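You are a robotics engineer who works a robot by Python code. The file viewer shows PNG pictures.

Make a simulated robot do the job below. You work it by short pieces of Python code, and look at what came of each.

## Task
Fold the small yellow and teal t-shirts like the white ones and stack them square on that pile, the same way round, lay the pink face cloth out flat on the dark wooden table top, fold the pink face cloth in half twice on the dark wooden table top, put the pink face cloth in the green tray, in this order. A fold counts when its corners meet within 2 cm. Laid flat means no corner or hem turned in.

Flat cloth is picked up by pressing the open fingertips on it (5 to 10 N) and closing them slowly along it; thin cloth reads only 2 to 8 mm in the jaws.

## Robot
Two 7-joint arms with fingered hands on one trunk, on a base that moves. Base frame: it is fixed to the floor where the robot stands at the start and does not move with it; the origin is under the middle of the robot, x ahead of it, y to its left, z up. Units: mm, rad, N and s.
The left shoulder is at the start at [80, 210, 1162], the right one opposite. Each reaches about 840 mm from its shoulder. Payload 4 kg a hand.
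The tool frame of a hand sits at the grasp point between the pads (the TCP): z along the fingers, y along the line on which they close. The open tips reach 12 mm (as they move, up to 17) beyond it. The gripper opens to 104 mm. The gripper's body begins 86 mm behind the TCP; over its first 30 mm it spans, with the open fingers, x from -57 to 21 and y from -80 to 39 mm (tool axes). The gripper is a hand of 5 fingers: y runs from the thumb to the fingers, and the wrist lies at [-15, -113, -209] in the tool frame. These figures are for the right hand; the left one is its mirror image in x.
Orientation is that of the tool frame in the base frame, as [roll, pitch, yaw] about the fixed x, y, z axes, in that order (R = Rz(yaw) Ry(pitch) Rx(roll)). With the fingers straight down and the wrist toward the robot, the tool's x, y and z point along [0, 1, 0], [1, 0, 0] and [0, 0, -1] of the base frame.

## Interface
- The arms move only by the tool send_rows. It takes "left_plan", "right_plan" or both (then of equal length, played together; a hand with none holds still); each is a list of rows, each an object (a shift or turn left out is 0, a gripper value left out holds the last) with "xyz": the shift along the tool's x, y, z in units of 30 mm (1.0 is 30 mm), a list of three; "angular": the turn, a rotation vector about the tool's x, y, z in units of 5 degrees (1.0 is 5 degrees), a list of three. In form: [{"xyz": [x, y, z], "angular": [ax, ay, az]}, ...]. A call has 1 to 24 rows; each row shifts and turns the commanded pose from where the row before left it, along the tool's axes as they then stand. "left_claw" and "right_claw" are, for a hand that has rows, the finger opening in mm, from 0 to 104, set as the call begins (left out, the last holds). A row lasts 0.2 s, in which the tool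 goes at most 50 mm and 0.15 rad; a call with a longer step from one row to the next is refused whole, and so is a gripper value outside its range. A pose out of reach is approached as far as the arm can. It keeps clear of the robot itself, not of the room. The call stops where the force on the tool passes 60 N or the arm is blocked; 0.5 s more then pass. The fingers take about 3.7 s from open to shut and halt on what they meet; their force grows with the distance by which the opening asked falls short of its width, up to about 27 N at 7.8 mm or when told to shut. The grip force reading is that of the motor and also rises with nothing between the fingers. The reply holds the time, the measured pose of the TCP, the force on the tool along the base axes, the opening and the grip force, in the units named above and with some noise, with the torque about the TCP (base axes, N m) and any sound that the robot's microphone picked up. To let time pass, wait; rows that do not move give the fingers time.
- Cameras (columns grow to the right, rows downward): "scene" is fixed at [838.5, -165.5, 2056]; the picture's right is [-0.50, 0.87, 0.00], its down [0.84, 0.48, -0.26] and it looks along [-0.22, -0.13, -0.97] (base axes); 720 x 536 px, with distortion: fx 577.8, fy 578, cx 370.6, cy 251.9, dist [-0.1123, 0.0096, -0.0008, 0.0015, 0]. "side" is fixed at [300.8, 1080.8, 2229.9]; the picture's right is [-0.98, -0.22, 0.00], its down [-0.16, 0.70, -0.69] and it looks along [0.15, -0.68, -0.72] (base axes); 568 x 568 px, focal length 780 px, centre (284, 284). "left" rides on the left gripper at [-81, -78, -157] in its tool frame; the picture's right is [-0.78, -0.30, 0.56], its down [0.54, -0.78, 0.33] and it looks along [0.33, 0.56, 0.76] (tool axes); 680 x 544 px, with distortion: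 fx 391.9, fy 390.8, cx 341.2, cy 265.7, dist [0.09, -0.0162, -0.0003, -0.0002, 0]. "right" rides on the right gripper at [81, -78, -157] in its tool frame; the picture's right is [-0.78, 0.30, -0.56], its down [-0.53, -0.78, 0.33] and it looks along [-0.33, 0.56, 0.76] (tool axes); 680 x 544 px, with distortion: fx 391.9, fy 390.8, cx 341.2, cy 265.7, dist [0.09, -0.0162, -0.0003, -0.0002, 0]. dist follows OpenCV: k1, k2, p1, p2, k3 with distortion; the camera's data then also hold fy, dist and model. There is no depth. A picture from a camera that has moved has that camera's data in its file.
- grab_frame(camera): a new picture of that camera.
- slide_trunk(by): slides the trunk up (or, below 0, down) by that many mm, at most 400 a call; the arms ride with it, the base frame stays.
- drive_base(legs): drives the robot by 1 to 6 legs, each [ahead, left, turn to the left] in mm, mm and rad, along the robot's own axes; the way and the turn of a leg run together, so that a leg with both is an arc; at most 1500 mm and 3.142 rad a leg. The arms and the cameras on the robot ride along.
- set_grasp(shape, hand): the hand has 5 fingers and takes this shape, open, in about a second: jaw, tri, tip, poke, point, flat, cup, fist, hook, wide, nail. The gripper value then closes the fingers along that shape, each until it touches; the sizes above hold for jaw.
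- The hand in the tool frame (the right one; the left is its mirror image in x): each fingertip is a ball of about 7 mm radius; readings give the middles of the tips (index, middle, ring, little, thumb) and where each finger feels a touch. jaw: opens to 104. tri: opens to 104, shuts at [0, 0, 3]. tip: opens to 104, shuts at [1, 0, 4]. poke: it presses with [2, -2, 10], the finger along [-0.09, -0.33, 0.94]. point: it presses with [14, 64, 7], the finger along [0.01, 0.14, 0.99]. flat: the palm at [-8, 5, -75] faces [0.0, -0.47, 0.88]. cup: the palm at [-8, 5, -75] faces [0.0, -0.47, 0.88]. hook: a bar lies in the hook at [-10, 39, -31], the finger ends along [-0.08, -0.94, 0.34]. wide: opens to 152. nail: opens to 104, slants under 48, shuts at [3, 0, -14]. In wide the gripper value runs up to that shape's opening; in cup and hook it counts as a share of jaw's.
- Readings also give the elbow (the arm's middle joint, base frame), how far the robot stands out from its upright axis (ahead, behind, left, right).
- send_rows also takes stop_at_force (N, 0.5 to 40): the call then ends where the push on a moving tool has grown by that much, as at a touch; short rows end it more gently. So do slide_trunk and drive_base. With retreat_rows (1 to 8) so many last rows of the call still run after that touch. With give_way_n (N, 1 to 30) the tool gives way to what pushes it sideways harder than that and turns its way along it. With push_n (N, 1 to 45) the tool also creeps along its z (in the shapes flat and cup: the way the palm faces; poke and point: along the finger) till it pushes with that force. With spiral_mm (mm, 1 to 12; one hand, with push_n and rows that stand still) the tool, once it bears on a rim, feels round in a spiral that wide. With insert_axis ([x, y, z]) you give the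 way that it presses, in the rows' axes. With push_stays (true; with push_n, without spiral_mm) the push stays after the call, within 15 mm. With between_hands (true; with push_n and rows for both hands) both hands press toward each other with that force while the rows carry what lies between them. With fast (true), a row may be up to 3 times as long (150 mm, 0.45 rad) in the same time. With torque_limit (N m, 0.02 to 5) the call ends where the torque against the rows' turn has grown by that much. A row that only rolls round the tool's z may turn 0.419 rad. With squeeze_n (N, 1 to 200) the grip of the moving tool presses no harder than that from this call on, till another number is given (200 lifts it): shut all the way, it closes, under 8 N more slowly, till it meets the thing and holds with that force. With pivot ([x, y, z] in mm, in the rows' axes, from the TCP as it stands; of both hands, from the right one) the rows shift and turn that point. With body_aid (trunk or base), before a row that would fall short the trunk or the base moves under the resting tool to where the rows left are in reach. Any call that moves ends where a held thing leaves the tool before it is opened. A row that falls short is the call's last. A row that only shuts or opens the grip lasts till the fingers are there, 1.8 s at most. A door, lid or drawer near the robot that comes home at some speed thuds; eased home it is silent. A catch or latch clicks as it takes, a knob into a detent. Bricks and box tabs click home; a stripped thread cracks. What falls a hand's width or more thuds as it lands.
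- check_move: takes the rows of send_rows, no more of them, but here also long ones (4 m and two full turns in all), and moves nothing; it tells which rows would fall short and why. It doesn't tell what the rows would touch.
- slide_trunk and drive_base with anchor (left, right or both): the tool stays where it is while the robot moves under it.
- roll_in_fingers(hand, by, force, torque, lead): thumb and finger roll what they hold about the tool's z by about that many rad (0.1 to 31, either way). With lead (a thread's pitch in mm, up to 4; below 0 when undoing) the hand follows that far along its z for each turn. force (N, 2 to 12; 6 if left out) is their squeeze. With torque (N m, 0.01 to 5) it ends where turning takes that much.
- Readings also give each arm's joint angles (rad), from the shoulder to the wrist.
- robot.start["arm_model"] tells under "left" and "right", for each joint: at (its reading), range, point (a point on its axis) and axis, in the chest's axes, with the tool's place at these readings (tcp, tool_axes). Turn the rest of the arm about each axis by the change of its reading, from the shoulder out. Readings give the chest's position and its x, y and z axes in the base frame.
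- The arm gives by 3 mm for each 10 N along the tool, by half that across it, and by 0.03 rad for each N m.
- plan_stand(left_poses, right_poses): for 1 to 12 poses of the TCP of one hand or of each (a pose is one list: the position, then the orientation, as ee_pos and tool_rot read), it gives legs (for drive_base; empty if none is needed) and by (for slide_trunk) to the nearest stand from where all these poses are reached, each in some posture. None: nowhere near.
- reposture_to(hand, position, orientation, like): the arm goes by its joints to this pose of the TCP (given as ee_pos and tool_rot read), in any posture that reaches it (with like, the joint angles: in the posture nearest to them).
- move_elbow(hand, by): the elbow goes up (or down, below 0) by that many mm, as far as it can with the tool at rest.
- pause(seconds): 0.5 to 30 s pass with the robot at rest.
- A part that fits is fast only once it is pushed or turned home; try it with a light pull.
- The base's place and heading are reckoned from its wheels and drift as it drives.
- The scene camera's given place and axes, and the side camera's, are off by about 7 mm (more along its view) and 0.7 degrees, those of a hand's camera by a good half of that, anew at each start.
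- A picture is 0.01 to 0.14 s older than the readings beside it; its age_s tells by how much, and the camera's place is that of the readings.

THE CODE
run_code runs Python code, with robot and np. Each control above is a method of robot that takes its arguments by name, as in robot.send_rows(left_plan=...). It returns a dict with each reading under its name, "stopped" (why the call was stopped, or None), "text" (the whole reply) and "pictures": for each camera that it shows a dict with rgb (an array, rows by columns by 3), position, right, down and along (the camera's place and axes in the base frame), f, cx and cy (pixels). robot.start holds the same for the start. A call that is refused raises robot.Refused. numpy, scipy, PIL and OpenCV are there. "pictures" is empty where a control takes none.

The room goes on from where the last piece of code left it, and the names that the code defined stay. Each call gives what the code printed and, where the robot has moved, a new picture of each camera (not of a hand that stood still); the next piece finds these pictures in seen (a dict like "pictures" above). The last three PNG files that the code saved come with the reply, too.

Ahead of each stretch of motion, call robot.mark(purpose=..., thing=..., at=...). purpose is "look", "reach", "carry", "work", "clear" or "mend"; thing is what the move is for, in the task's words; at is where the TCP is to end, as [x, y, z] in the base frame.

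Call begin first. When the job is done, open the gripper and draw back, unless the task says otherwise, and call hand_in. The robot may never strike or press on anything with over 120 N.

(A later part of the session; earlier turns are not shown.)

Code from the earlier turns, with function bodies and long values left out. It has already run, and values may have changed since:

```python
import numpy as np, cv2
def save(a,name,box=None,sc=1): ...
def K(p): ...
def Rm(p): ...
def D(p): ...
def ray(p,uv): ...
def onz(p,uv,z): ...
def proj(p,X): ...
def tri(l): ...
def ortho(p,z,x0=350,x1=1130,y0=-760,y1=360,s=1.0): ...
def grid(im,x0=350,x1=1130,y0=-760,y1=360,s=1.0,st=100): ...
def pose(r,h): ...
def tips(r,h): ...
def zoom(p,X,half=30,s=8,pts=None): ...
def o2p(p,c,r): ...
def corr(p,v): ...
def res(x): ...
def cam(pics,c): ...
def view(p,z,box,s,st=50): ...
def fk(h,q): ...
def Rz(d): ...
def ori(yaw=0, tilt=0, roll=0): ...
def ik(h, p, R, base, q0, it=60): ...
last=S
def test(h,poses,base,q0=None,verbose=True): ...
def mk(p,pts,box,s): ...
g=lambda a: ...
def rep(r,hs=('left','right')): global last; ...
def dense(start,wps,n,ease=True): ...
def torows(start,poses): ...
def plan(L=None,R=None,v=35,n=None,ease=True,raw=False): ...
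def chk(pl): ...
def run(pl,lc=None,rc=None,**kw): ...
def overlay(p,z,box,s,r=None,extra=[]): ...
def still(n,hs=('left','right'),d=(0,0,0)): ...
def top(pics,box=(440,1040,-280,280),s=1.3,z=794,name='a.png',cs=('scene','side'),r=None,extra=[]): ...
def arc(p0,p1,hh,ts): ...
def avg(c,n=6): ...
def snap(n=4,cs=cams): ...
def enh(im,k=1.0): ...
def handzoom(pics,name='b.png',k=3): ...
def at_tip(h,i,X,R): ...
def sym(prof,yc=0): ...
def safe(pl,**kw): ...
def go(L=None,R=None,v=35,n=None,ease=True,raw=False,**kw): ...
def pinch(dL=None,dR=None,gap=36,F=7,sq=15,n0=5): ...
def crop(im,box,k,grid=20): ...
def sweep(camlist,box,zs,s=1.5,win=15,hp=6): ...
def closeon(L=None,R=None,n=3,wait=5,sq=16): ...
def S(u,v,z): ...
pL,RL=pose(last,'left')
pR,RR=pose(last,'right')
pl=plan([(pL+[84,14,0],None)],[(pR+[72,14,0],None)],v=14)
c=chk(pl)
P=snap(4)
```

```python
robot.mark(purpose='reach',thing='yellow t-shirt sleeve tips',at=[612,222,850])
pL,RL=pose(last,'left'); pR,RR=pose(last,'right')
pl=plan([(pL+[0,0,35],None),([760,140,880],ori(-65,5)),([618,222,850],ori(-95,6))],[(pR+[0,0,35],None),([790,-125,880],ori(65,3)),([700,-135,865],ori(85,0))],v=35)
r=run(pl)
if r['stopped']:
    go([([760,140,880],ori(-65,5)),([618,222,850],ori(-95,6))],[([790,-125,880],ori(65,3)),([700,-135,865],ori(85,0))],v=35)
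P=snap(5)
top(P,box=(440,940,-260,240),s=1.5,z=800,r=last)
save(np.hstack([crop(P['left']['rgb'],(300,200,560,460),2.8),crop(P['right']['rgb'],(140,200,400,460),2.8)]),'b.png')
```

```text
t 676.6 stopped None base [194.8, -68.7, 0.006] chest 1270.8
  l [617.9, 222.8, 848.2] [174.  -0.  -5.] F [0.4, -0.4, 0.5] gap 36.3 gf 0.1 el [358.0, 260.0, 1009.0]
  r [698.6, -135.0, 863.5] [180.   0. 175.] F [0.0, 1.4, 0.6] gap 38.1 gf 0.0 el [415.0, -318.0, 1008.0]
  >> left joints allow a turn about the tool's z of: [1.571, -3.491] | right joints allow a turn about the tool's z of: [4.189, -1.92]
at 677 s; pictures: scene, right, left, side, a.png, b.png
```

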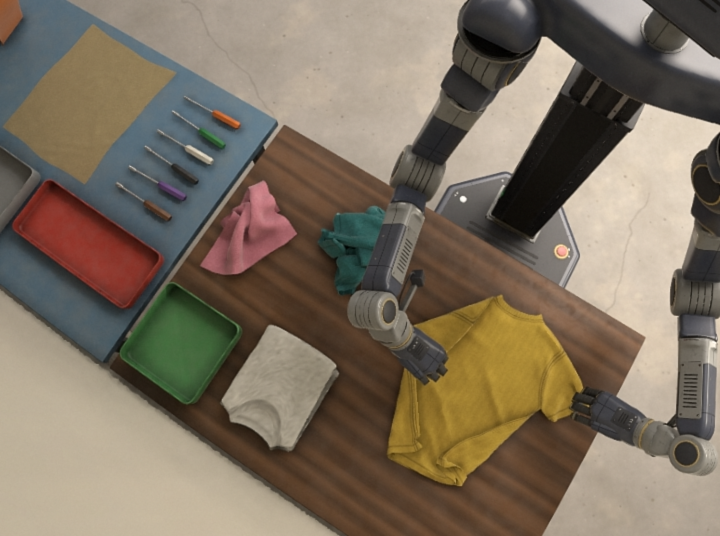

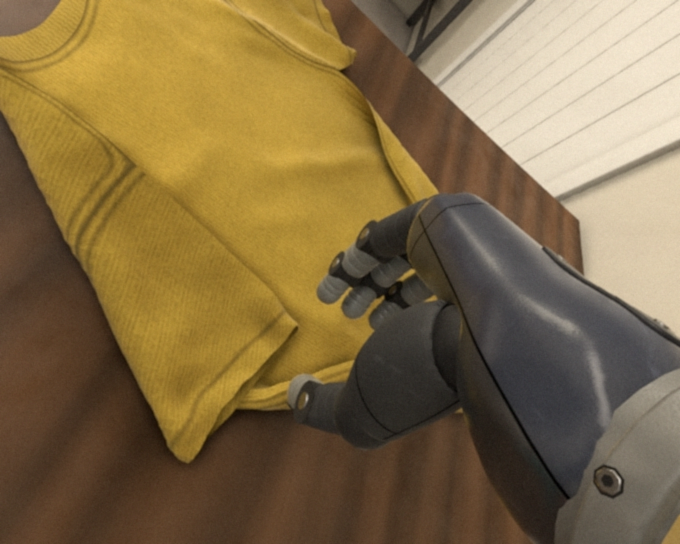

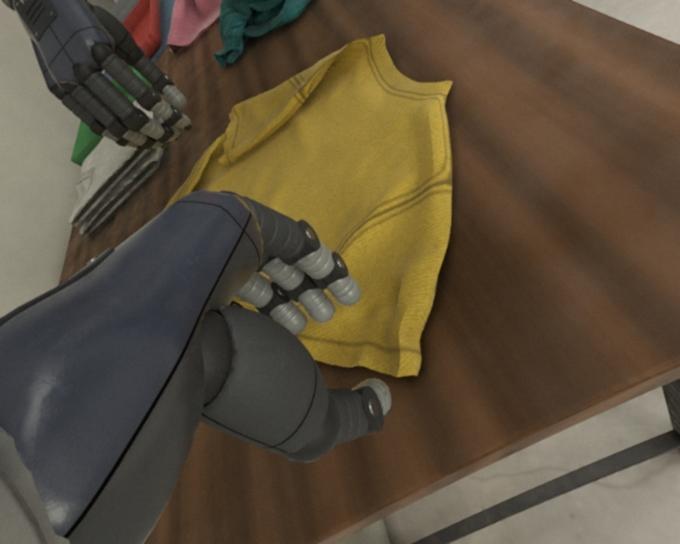

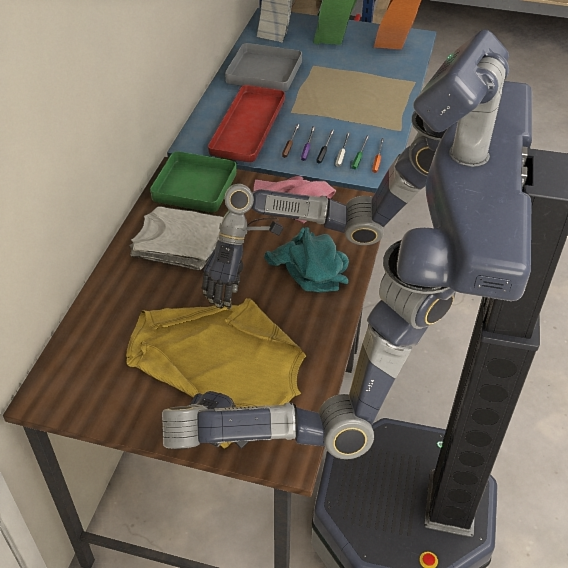

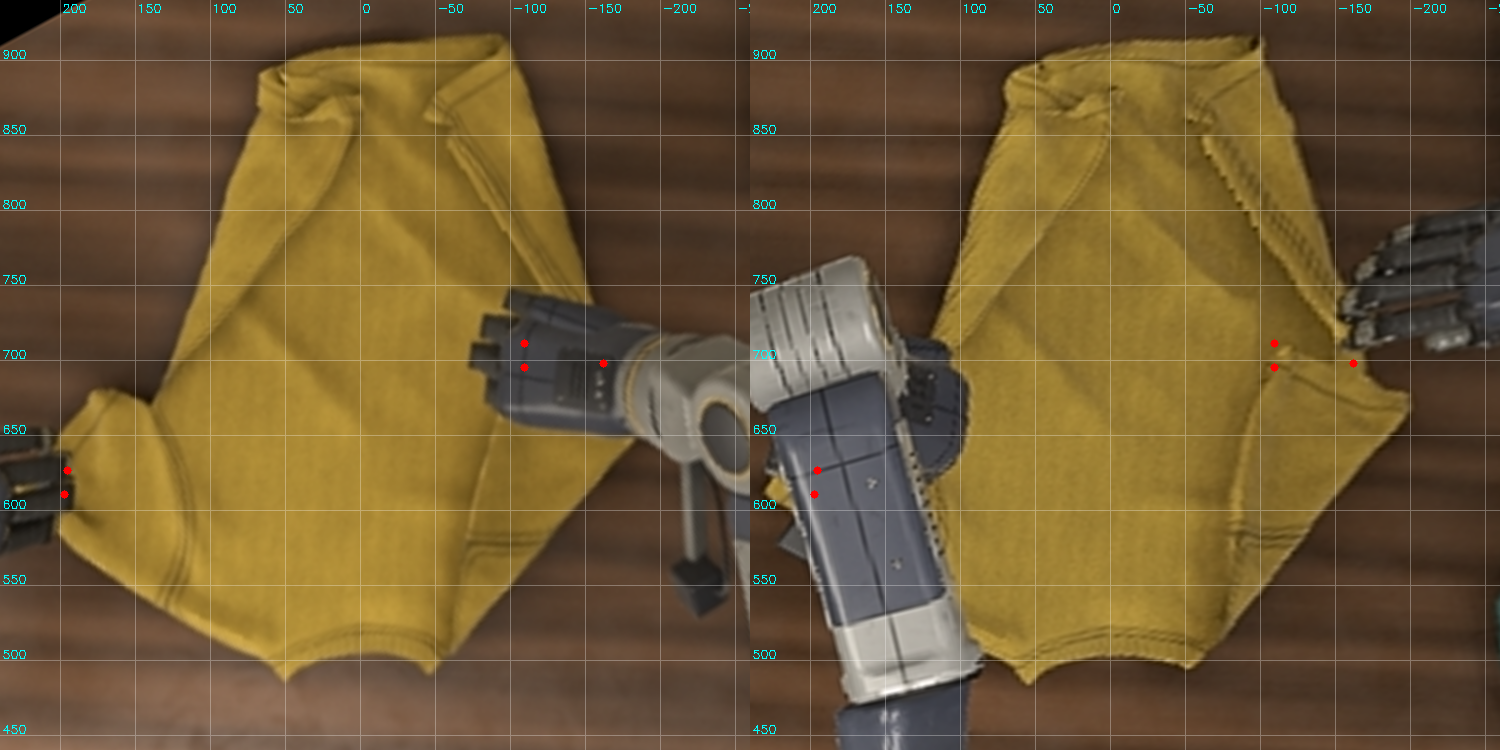

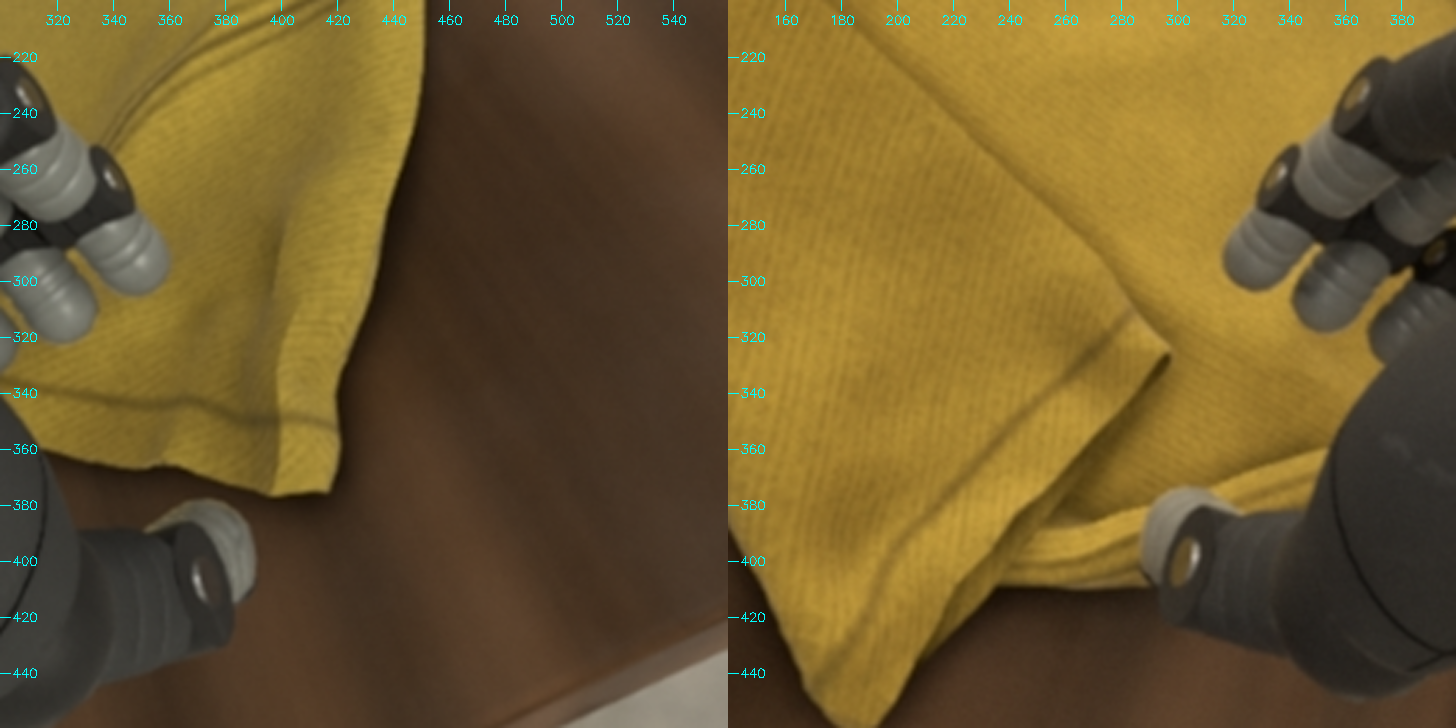

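```python
cl,cr,cs_=cam(P,'left'),cam(P,'right'),cam(P,'scene')
save(np.hstack([crop(P['left']['rgb'],(190,70,320,200),6,10),crop(P['side']['rgb'],(190,285,275,350),9,10)[:585]][:1]),'a.png')
for uv in [(229,163),(227,160),(231,158)]: print(uv,tri([(cl,uv),(cr,(297,325))]))
print('seam',tri([(cl,(303,101)),(cr,(131,166))]))
for z in (798,806): print(z,onz(cl,(418,375),z).round(0),onz(cl,(398,376),z).round(0),onz(cl,(320,362),z).round(0),onz(cl,(440,270),z).round(0))
zs=np.arange(792,830,2.)
box=(620,730,-210,-70)
H,Sc=sweep([cl,cr],box,zs,s=2,win=10,hp=4)
print('y  ',' '.join('%4d'%(-70-i*10) for i in range(14)))
for i in range(0,H.shape[0],20): print(730-i//2,' '.join('%4d'%(H[i,j]-800) if Sc[i,j]>.45 else '   .' for j in range(0,H.shape[1],20)))
```

```text
(229, 163) (array([ 706.1, -108.8,  798.9]), [2.5, 2.5])
(227, 160) (array([ 704.9, -110.2,  802.3]), [2.3, 2.3])
(231, 158) (array([ 702.4, -110.6,  801.4]), [4.9, 4.9])
seam (array([584.7, -67.8, 807.7]), [3.7, 3.7])
798 [612. 233. 798.] [623. 227. 798.] [669. 189. 798.] [571. 186. 798.]
806 [610. 236. 806.] [620. 231. 806.] [664. 194. 806.] [570. 192. 806.]
y    -70  -80  -90 -100 -110 -120 -130 -140 -150 -160 -170 -180 -190 -200
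730   24    .   -4   26   12    6    6   -2   24    8   -2    6    2   -2
720   -8   -8    2   22   -4    .   18    8    .   -2    8   14   10   20
710   28   28   -2    0   26   -8   16    .    6    6    6   14   -4    .
700   28    .   -2   12   26    6    8   26   26   -4    4    .   -8    .
690    .    .   -2   28   -8    4    4    6   10   -8    4    4    .    6
680    0   -2    2    2   -8    4   28    4   10   -8    .   20    .    4
670   -2   -2    2    2   26   26   18    4    4    4   22   16   24    4
660   -2   -2    2    .   12    .    .    .   20    4   -8    4    4    4
650   -2    0    .   -8    .    .    .    0    .    .    4    4    4    4
640    0   10    .    .    .    .   12   -4    .    4    4    4    4    .
630   12    2    .    .    .    .   18    .    8    4    4    4    4    0
at 677 s; pictures: a.png
```

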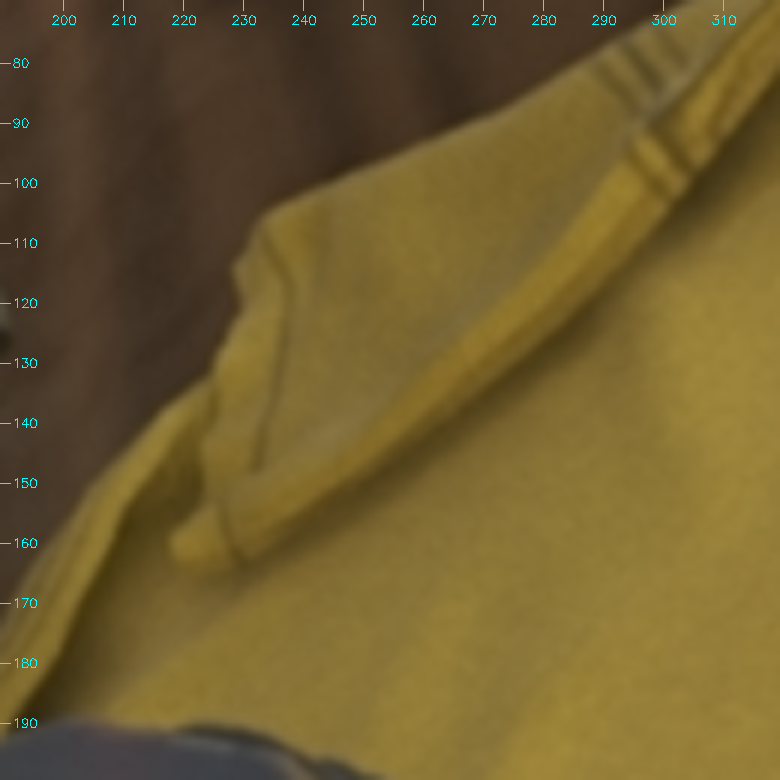

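```python
print('tip',tri([(cl,(218,160)),(cr,(297,325))]))
print('stitch top',tri([(cl,(227,154)),(cr,(283,312))]))
print('stitch low',tri([(cl,(231,163)),(cr,(281,308))]))
print('stitch mid',tri([(cl,(238,118)),(cr,(200,392))]))
for z in (796,800): print(onz(cl,(225,190),z).round(0))
save(np.hstack([overlay(c,806,(640,740,-180,-60),5,last,[]) for c in (cl,cr)]),'a.png')
```

```text
tip (array([ 707.5, -111. ,  807.6]), [2.2, 2.2])
stitch top (array([ 694.7, -107.4,  807.2]), [1.1, 1.1])
stitch low (array([ 697. , -101.3,  799. ]), [2.5, 2.5])
stitch mid (array([ 668.5, -166.3,  801.9]), [2.0, 2.0])
[720. -73. 796.]
[716. -66. 800.]
at 677 s; pictures: a.png
```

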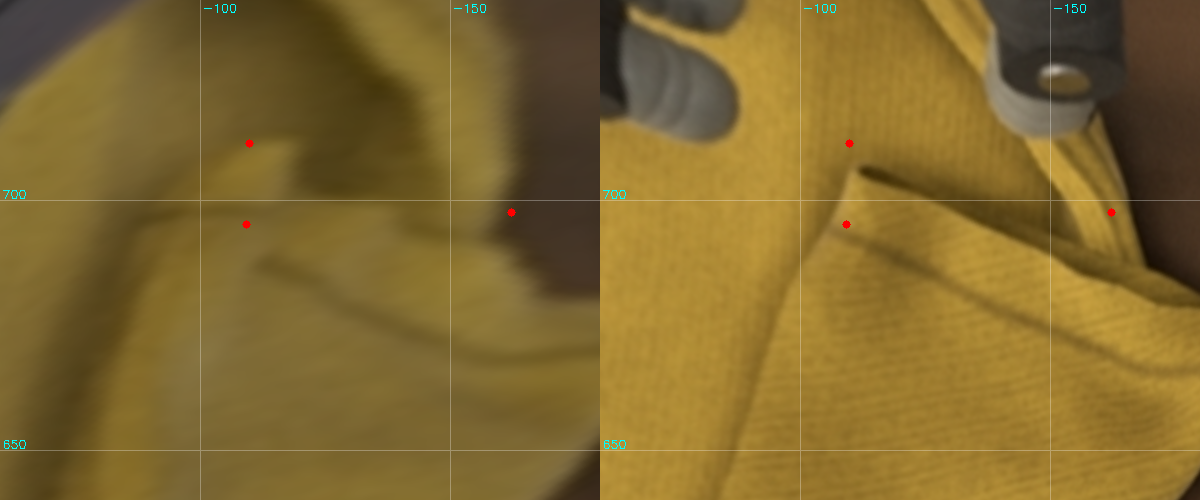

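```python
robot.mark(purpose='reach',thing='yellow t-shirt sleeve tips',at=[613,222,806])
go([([614,222,830],ori(-90,6)),([613,222,809],ori(-88,6))],[([688,-111,835],ori(76,0)),([685,-108,807.5],ori(73,-1))],v=16,rc=32)
print(tips(last,'right').round(0))
r1=closeon(R=(0,-1,0),n=3,wait=3,sq=18)
r2=pinch(dL=3,gap=37,F=6,sq=18,n0=4)
print(last['left_fingertips'],last['right_fingertips'])
if last['right_fingertips'][4][1]<-4.5:
    go([([613,219,812],ori(-88,5)),([613,218,815],ori(-88,5))],[([668,-130,850],ori(73,0)),([622,-186,872],ori(70,0))],v=20)
P=snap(4)
top(P,box=(440,940,-260,240),s=1.5,z=800,r=last)
```

```text
t 678.7 stopped None base [194.7, -68.7, 0.006] chest 1270.8
  l [613.3, 222.2, 809.9] [174.  -0.   2.] F [-0.7, -0.4, -1.3] gap 36.3 gf 0.1 el [342.0, 246.0, 998.0]
  r [685.0, -108.1, 807.4] [-179.    0.  163.] F [0.0, 1.8, 0.8] gap 30.6 gf 0.0 el [379.0, -304.0, 990.1]
  >> left joints allow a turn about the tool's z of: [1.571, -3.665] | right joints allow a turn about the tool's z of: [3.491, -1.396]
[[ 686.  -84.  803.]
 [ 702.  -90.  803.]
 [ 719.  -93.  807.]
 [ 734.  -95.  818.]
 [ 677. -131.  805.]]
t 681.5 stopped None base [194.7, -68.7, 0.006] chest 1270.8
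  r [685.5, -108.9, 807.2] [-179.    0.  163.] F [-2.0, 1.9, -0.1] gap 0.0 gf 18.5 el [380.0, -304.0, 990.0]
  >> left_mean force: [-0.98, -1.02, -0.85] | right_mean force: [-1.6, 1.55, 0.34] | right joints allow a turn about the tool's z of: [3.491, -1.396]
right tips y [3.0, -0.2, -0.3, 1.9, -7.4]
t 682.8 stopped None base [194.7, -68.7, 0.006] chest 1270.8
  l [613.8, 221.6, 804.7] [174.  -0.   2.] F [-1.3, 0.9, 7.3] gap 36.9 gf 0.1 el [342.0, 245.0, 998.0]
  >> left_mean force: [-0.26, 0.11, 3.67] | left_touch: [-, -, -, -, [-3.6, -30.0, 12.1]] | right_mean force: [-1.41, 1.24, 0.64] | left joints allow a turn about the tool's z of: [1.571, -3.665]
t 686.9 stopped None base [194.7, -68.7, 0.006] chest 1270.9
  l [613.8, 219.4, 803.0] [174.  -0.   2.] F [-2.0, 3.4, 7.7] gap 0.0 gf 18.4 el [341.0, 244.0, 998.0]
  >> left_mean force: [-1.73, 2.88, 5.37] | left_touch: [-, -, -, -, [-4.0, -12.8, 11.6]] | right_mean force: [-1.13, 1.2, 0.79] | left joints allow a turn about the tool's z of: [1.571, -3.665]
left tips y [1.5, -2.3, -0.4, 1.7, -9.5]
[[-9.1, 1.5, 4.5], [11.1, -2.3, 2.8], [27.4, -0.4, -1.1], [42.9, 1.7, -12.3], [-1.4, -9.5, 2.4]] [[4.3, 3.0, 4.7], [-13.1, -0.2, 3.7], [-27.8, -0.3, 0.7], [-42.6, 1.9, -12.3], [-0.7, -7.4, 3.4]]
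t 689.0 stopped None base [194.7, -68.7, 0.006] chest 1270.8
  l [612.5, 216.6, 811.8] [175.   0.   2.] F [-0.6, 0.4, -1.2] gap 0.0 gf 17.6 el [341.0, 243.0, 997.0]
  r [621.9, -185.8, 872.2] [180.   0. 160.] F [-0.1, 0.4, 1.5] gap 0.0 gf 17.8 el [314.0, -303.0, 974.0]
  >> left joints allow a turn about the tool's z of: [1.745, -3.491] | right joints allow a turn about the tool's z of: [2.443, -2.793]
at 689 s; pictures: scene, right, left, side, a.png
```

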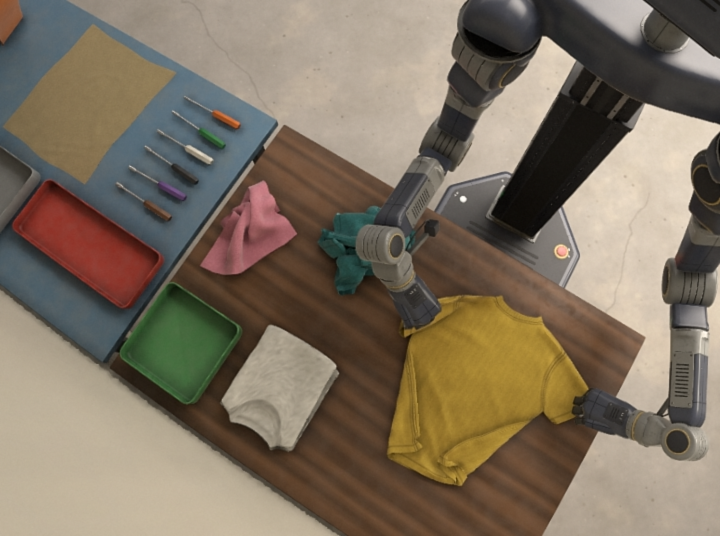

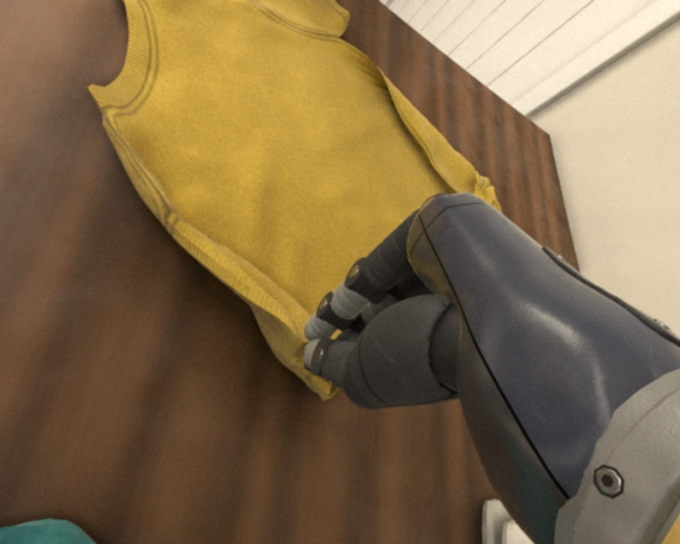

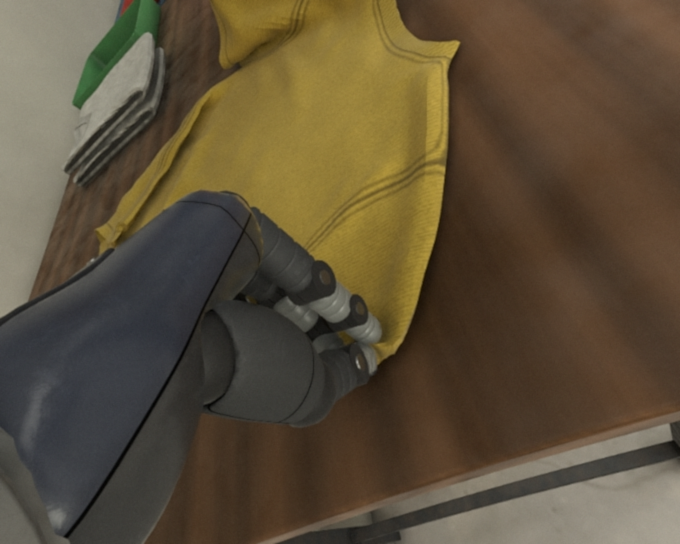

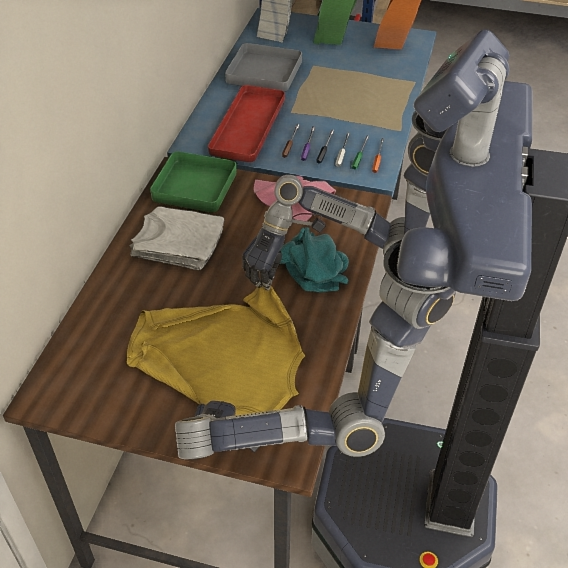

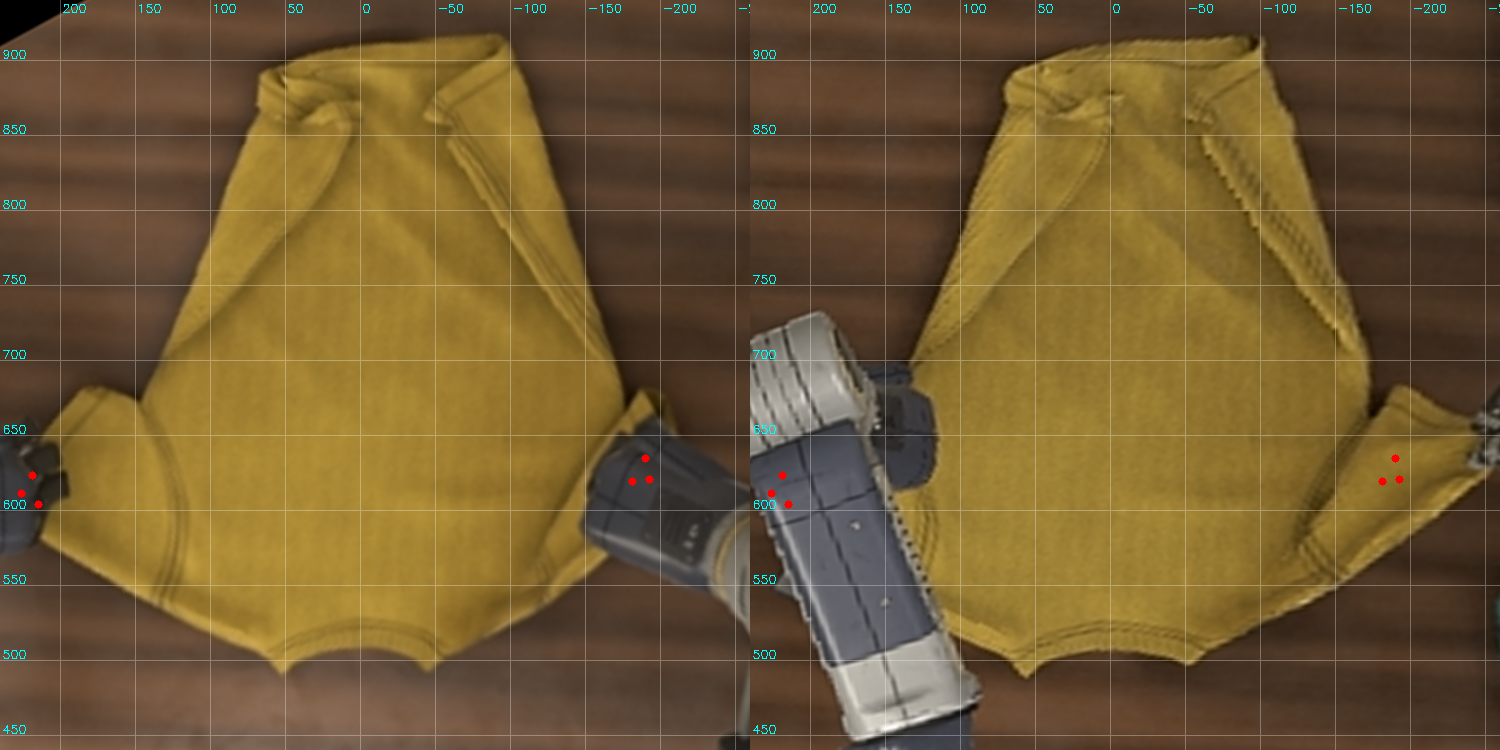

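```python
robot.mark(purpose='work',thing='yellow t-shirt, fold the left side in',at=[570,-52,824])
Lw=[([608,200,860],ori(-88,4)),([600,160,900],ori(-88,3)),([590,95,925],ori(-88,2)),([580,20,905],ori(-88,1)),([572,-35,858],ori(-88,0)),([570,-52,824],ori(-88,0))]
Rw=[([622,-188,872],ori(68,0))]*5+[([622,-196,868],ori(62,4))]
pl=plan(Lw,Rw,v=24); c=chk(pl)
if 'every row' in c['text']:
    run(pl)
    P=snap(4)
    top(P,box=(440,940,-240,200),s=1.7,z=802,r=last)
```

```text
check 21 rows: every row is in reach
left fingertips at the last pose, as now bent (base frame): [[560.0, -54.0, 818.0], [580.0, -50.0, 818.0], [596.0, -51.0, 822.0], [612.0, -53.0, 834.0], [568.0, -43.0, 819.0]]
right fingertips at the last pose, as now bent (base frame): [[620.0, -191.0, 864.0], [633.0, -202.0, 864.0], [646.0, -209.0, 868.0], [660.0, -215.0, 880.0], [619.0, -203.0, 864.0]]
t 694.4 stopped None base [194.7, -68.7, 0.006] chest 1270.8
  l [569.2, -52.5, 822.0] [-180.   -0.    2.] F [0.1, -0.6, 0.9] gap 0.0 gf 18.3 el [304.0, 169.0, 973.0]
  r [621.6, -196.9, 867.9] [176.  -0. 152.] F [0.2, 0.5, 0.1] gap 0.0 gf 17.7 el [291.0, -295.0, 971.0]
  >> left joints allow a turn about the tool's z of: [2.618, -3.491] | right joints allow a turn about the tool's z of: [2.443, -2.967]
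at 694 s; pictures: scene, right, left, side, a.png
```

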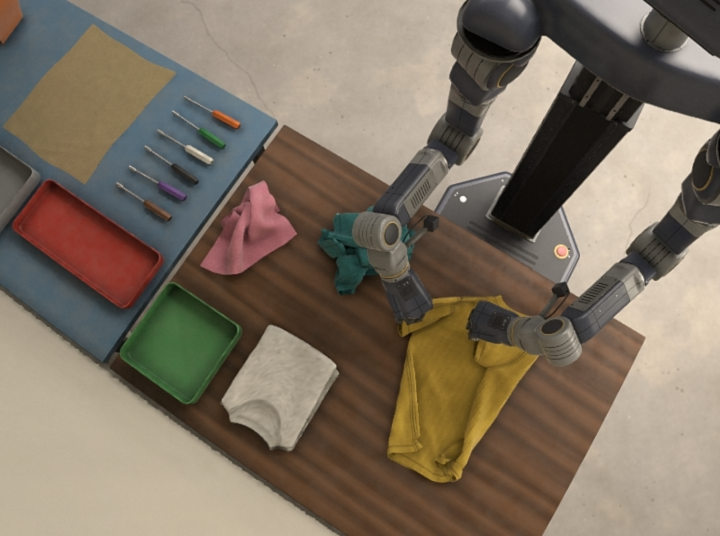

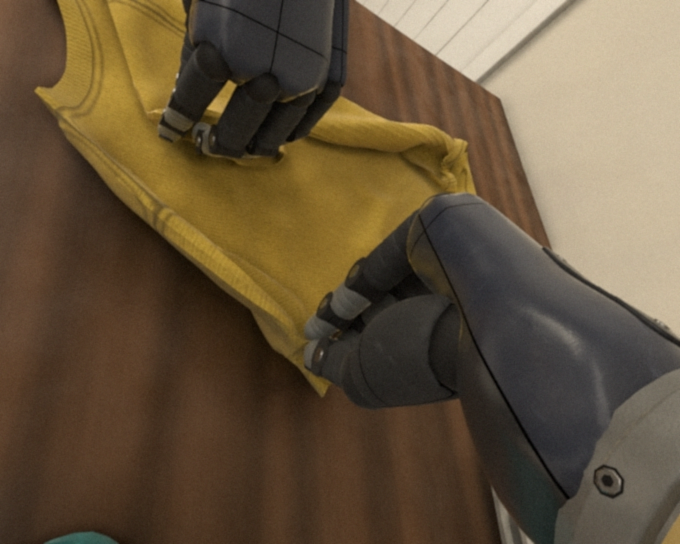

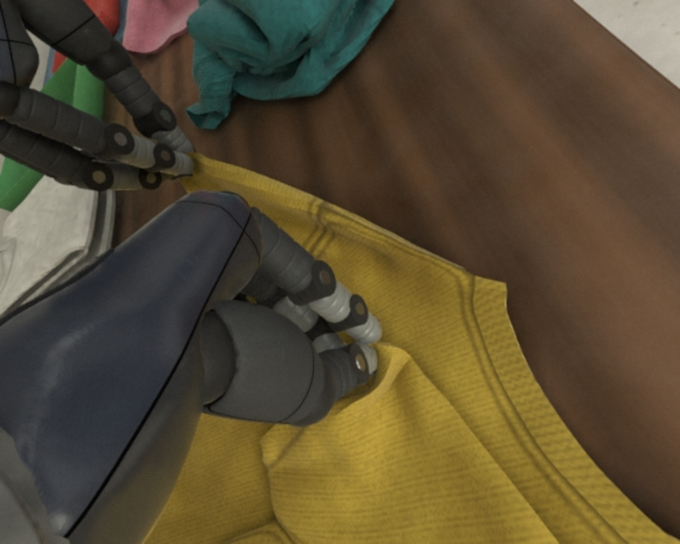

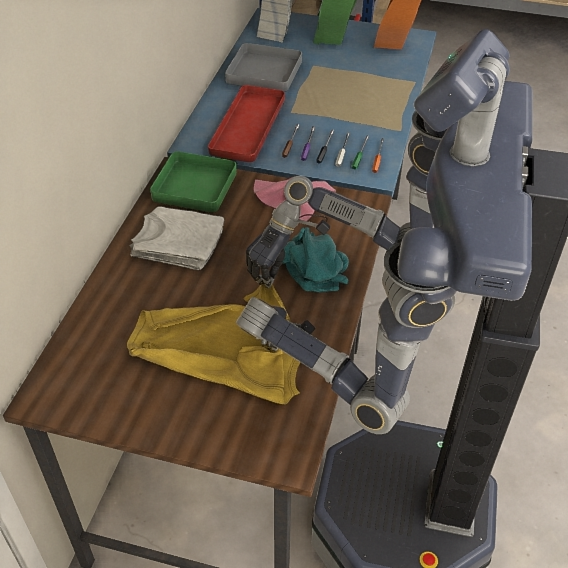

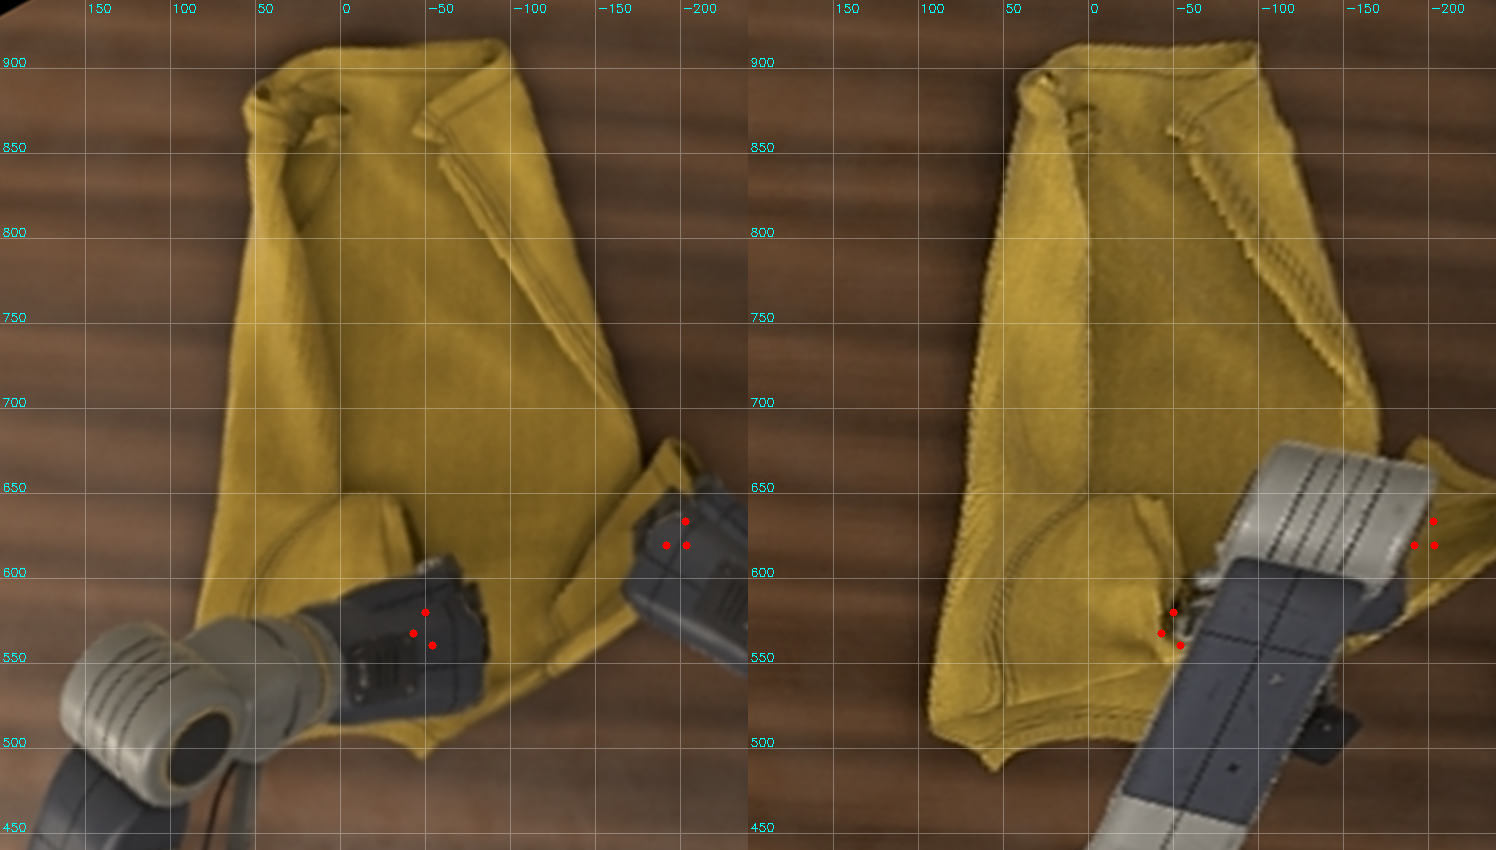

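```python
robot.mark(purpose='work',thing='yellow t-shirt, fold the left side in',at=[584,-54,815])
go([([578,-53,820],ori(-86,0)),([584,-54,814],ori(-84,0))],None,v=8)
P=snap(4)
top(P,box=(440,940,-240,200),s=1.7,z=802,r=last)
```

```text
t 695.4 stopped None base [194.7, -68.7, 0.006] chest 1270.8
  l [584.1, -53.4, 814.5] [-180.    0.    6.] F [-0.2, 0.5, 0.3] gap 0.0 gf 18.5 el [312.0, 171.0, 975.0]
  >> left joints allow a turn about the tool's z of: [2.618, -2.618]
at 695 s; pictures: scene, left, side, a.png
```

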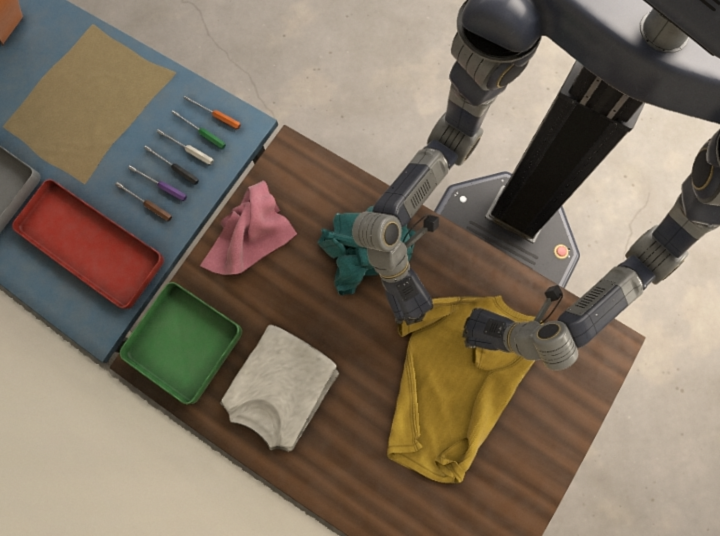

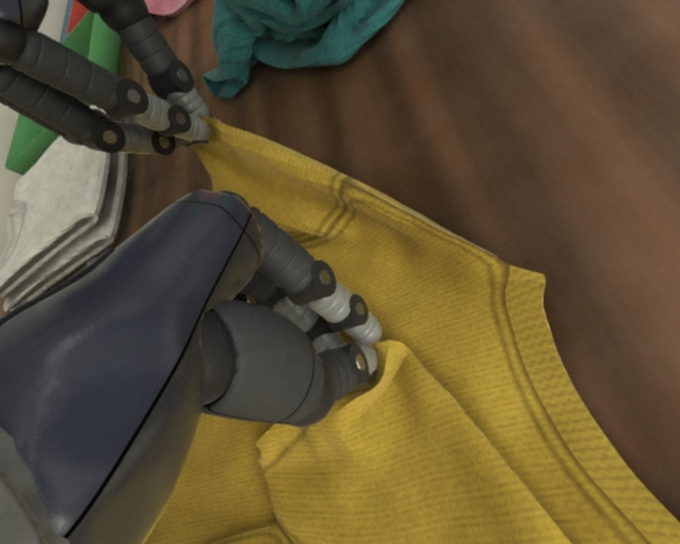

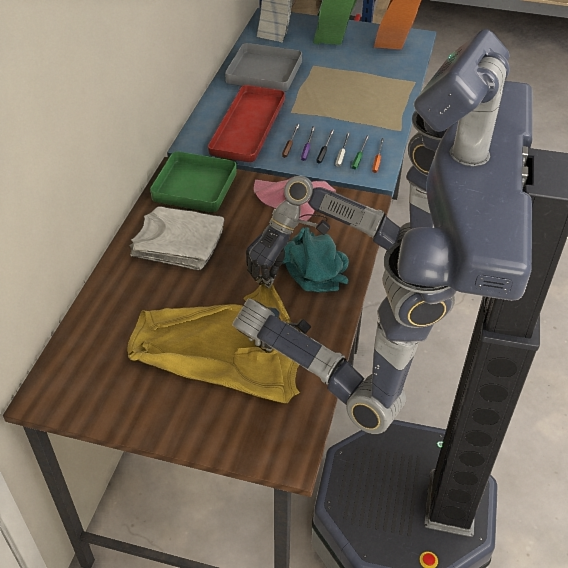

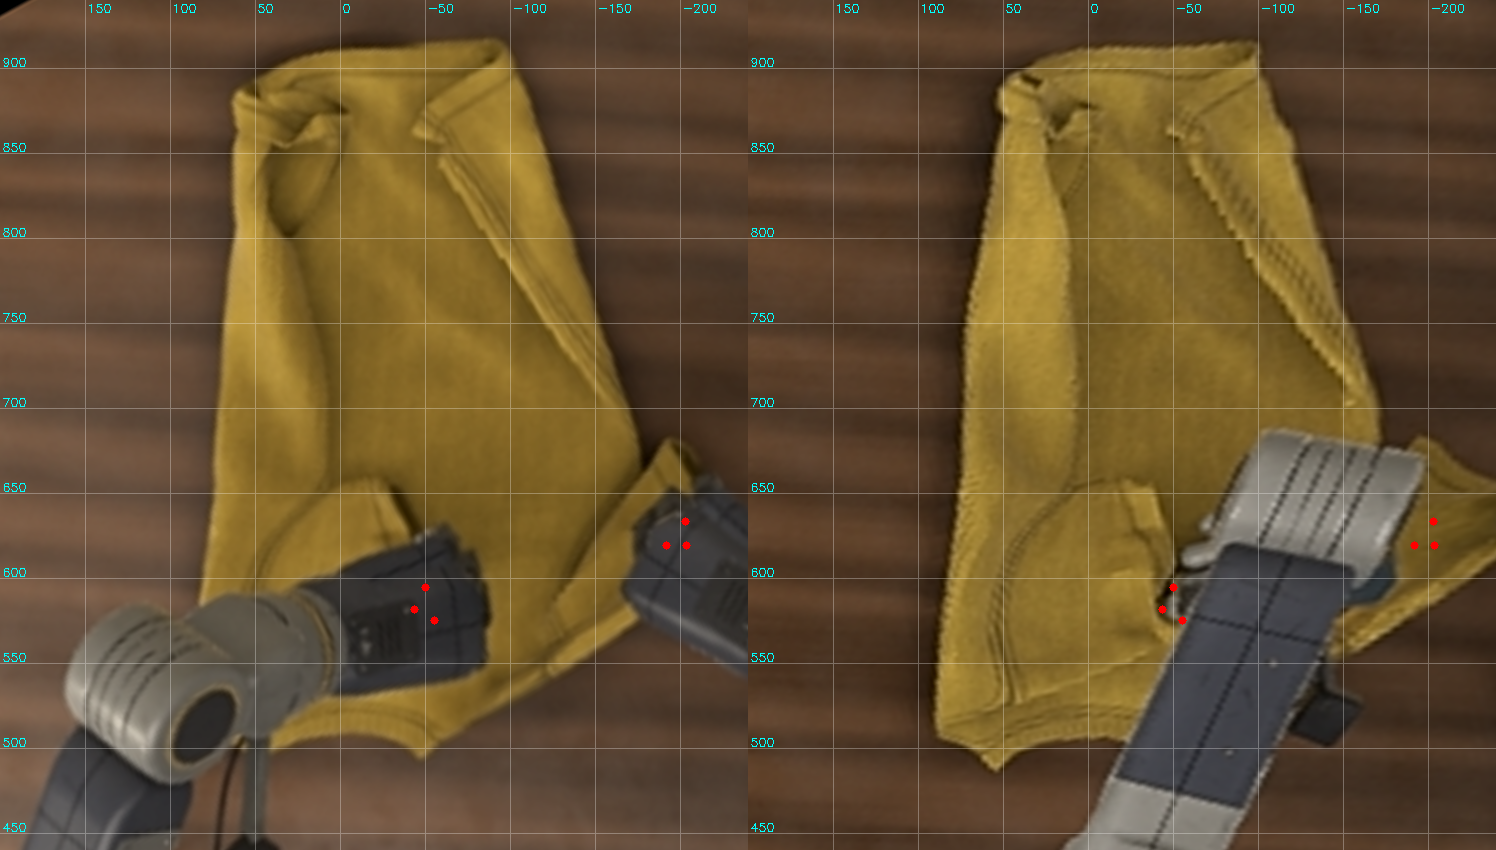

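```python
robot.mark(purpose='clear',thing='yellow t-shirt left sleeve',at=[700,200,900])
pL,RL=pose(last,'left')
pl=plan([(pL+[0,-8,1],None)],None,n=3,ease=False); pl={k:[{'xyz':[0,0,0]}]*2+v for k,v in pl.items()}
run(pl,lc=38)
robot.mark(purpose='work',thing='yellow t-shirt, fold the right side in',at=[583,40,826])
Lw=[(pL+[0,-6,45],None),([620,30,895],ori(-78,3)),([680,130,900],ori(-70,6)),([740,175,900],ori(-62,8)),([780,185,900],ori(-60,8)),([790,185,900],ori(-60,8))]
Rw=[([621,-195,872],ori(64,4)),([614,-160,902],ori(75,2)),([604,-100,925],ori(88,0)),([594,-30,910],ori(102,0)),([586,22,862],ori(114,0)),([583,40,826],ori(120,0))]
pl=plan(Lw,Rw,v=30); c=chk(pl)
if 'every row' in c['text']:
    run(pl)
    P=snap(4)
    top(P,box=(440,940,-200,200),s=1.7,z=804,r=last)
```

```text
t 697.6 stopped None base [194.7, -68.7, 0.006] chest 1270.8
  l [584.7, -61.5, 815.2] [-180.    0.    6.] F [-0.5, 0.4, -0.7] gap 38.1 gf 0.0 el [316.0, 172.0, 975.0]
  >> left joints allow a turn about the tool's z of: [2.618, -2.618]
check 20 rows: every row is in reach
left fingertips at the last pose, as now bent (base frame): [[796.0, 160.0, 899.0], [811.0, 169.0, 898.0], [826.0, 177.0, 902.0], [838.0, 184.0, 914.0], [775.0, 209.0, 891.0]]
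right fingertips at the last pose, as now bent (base frame): [[579.0, 42.0, 822.0], [595.0, 47.0, 822.0], [608.0, 55.0, 826.0], [620.0, 64.0, 838.0], [589.0, 34.0, 823.0]]
t 702.8 stopped None base [194.7, -68.7, 0.006] chest 1271.1
  l [788.5, 186.2, 897.9] [172.   0.  30.] F [-0.2, -0.1, -0.9] gap 37.8 gf 0.1 el [436.0, 257.0, 1048.0]
  r [584.0, 41.1, 826.2] [-180.    0. -150.] F [-0.9, -0.7, 1.6] gap 0.0 gf 17.9 el [434.0, -260.0, 1018.0]
  >> left joints allow a turn about the tool's z of: [0.698, -3.491] | right joints allow a turn about the tool's z of: [4.189, -1.222]
at 703 s; pictures: scene, right, left, side, a.png
```

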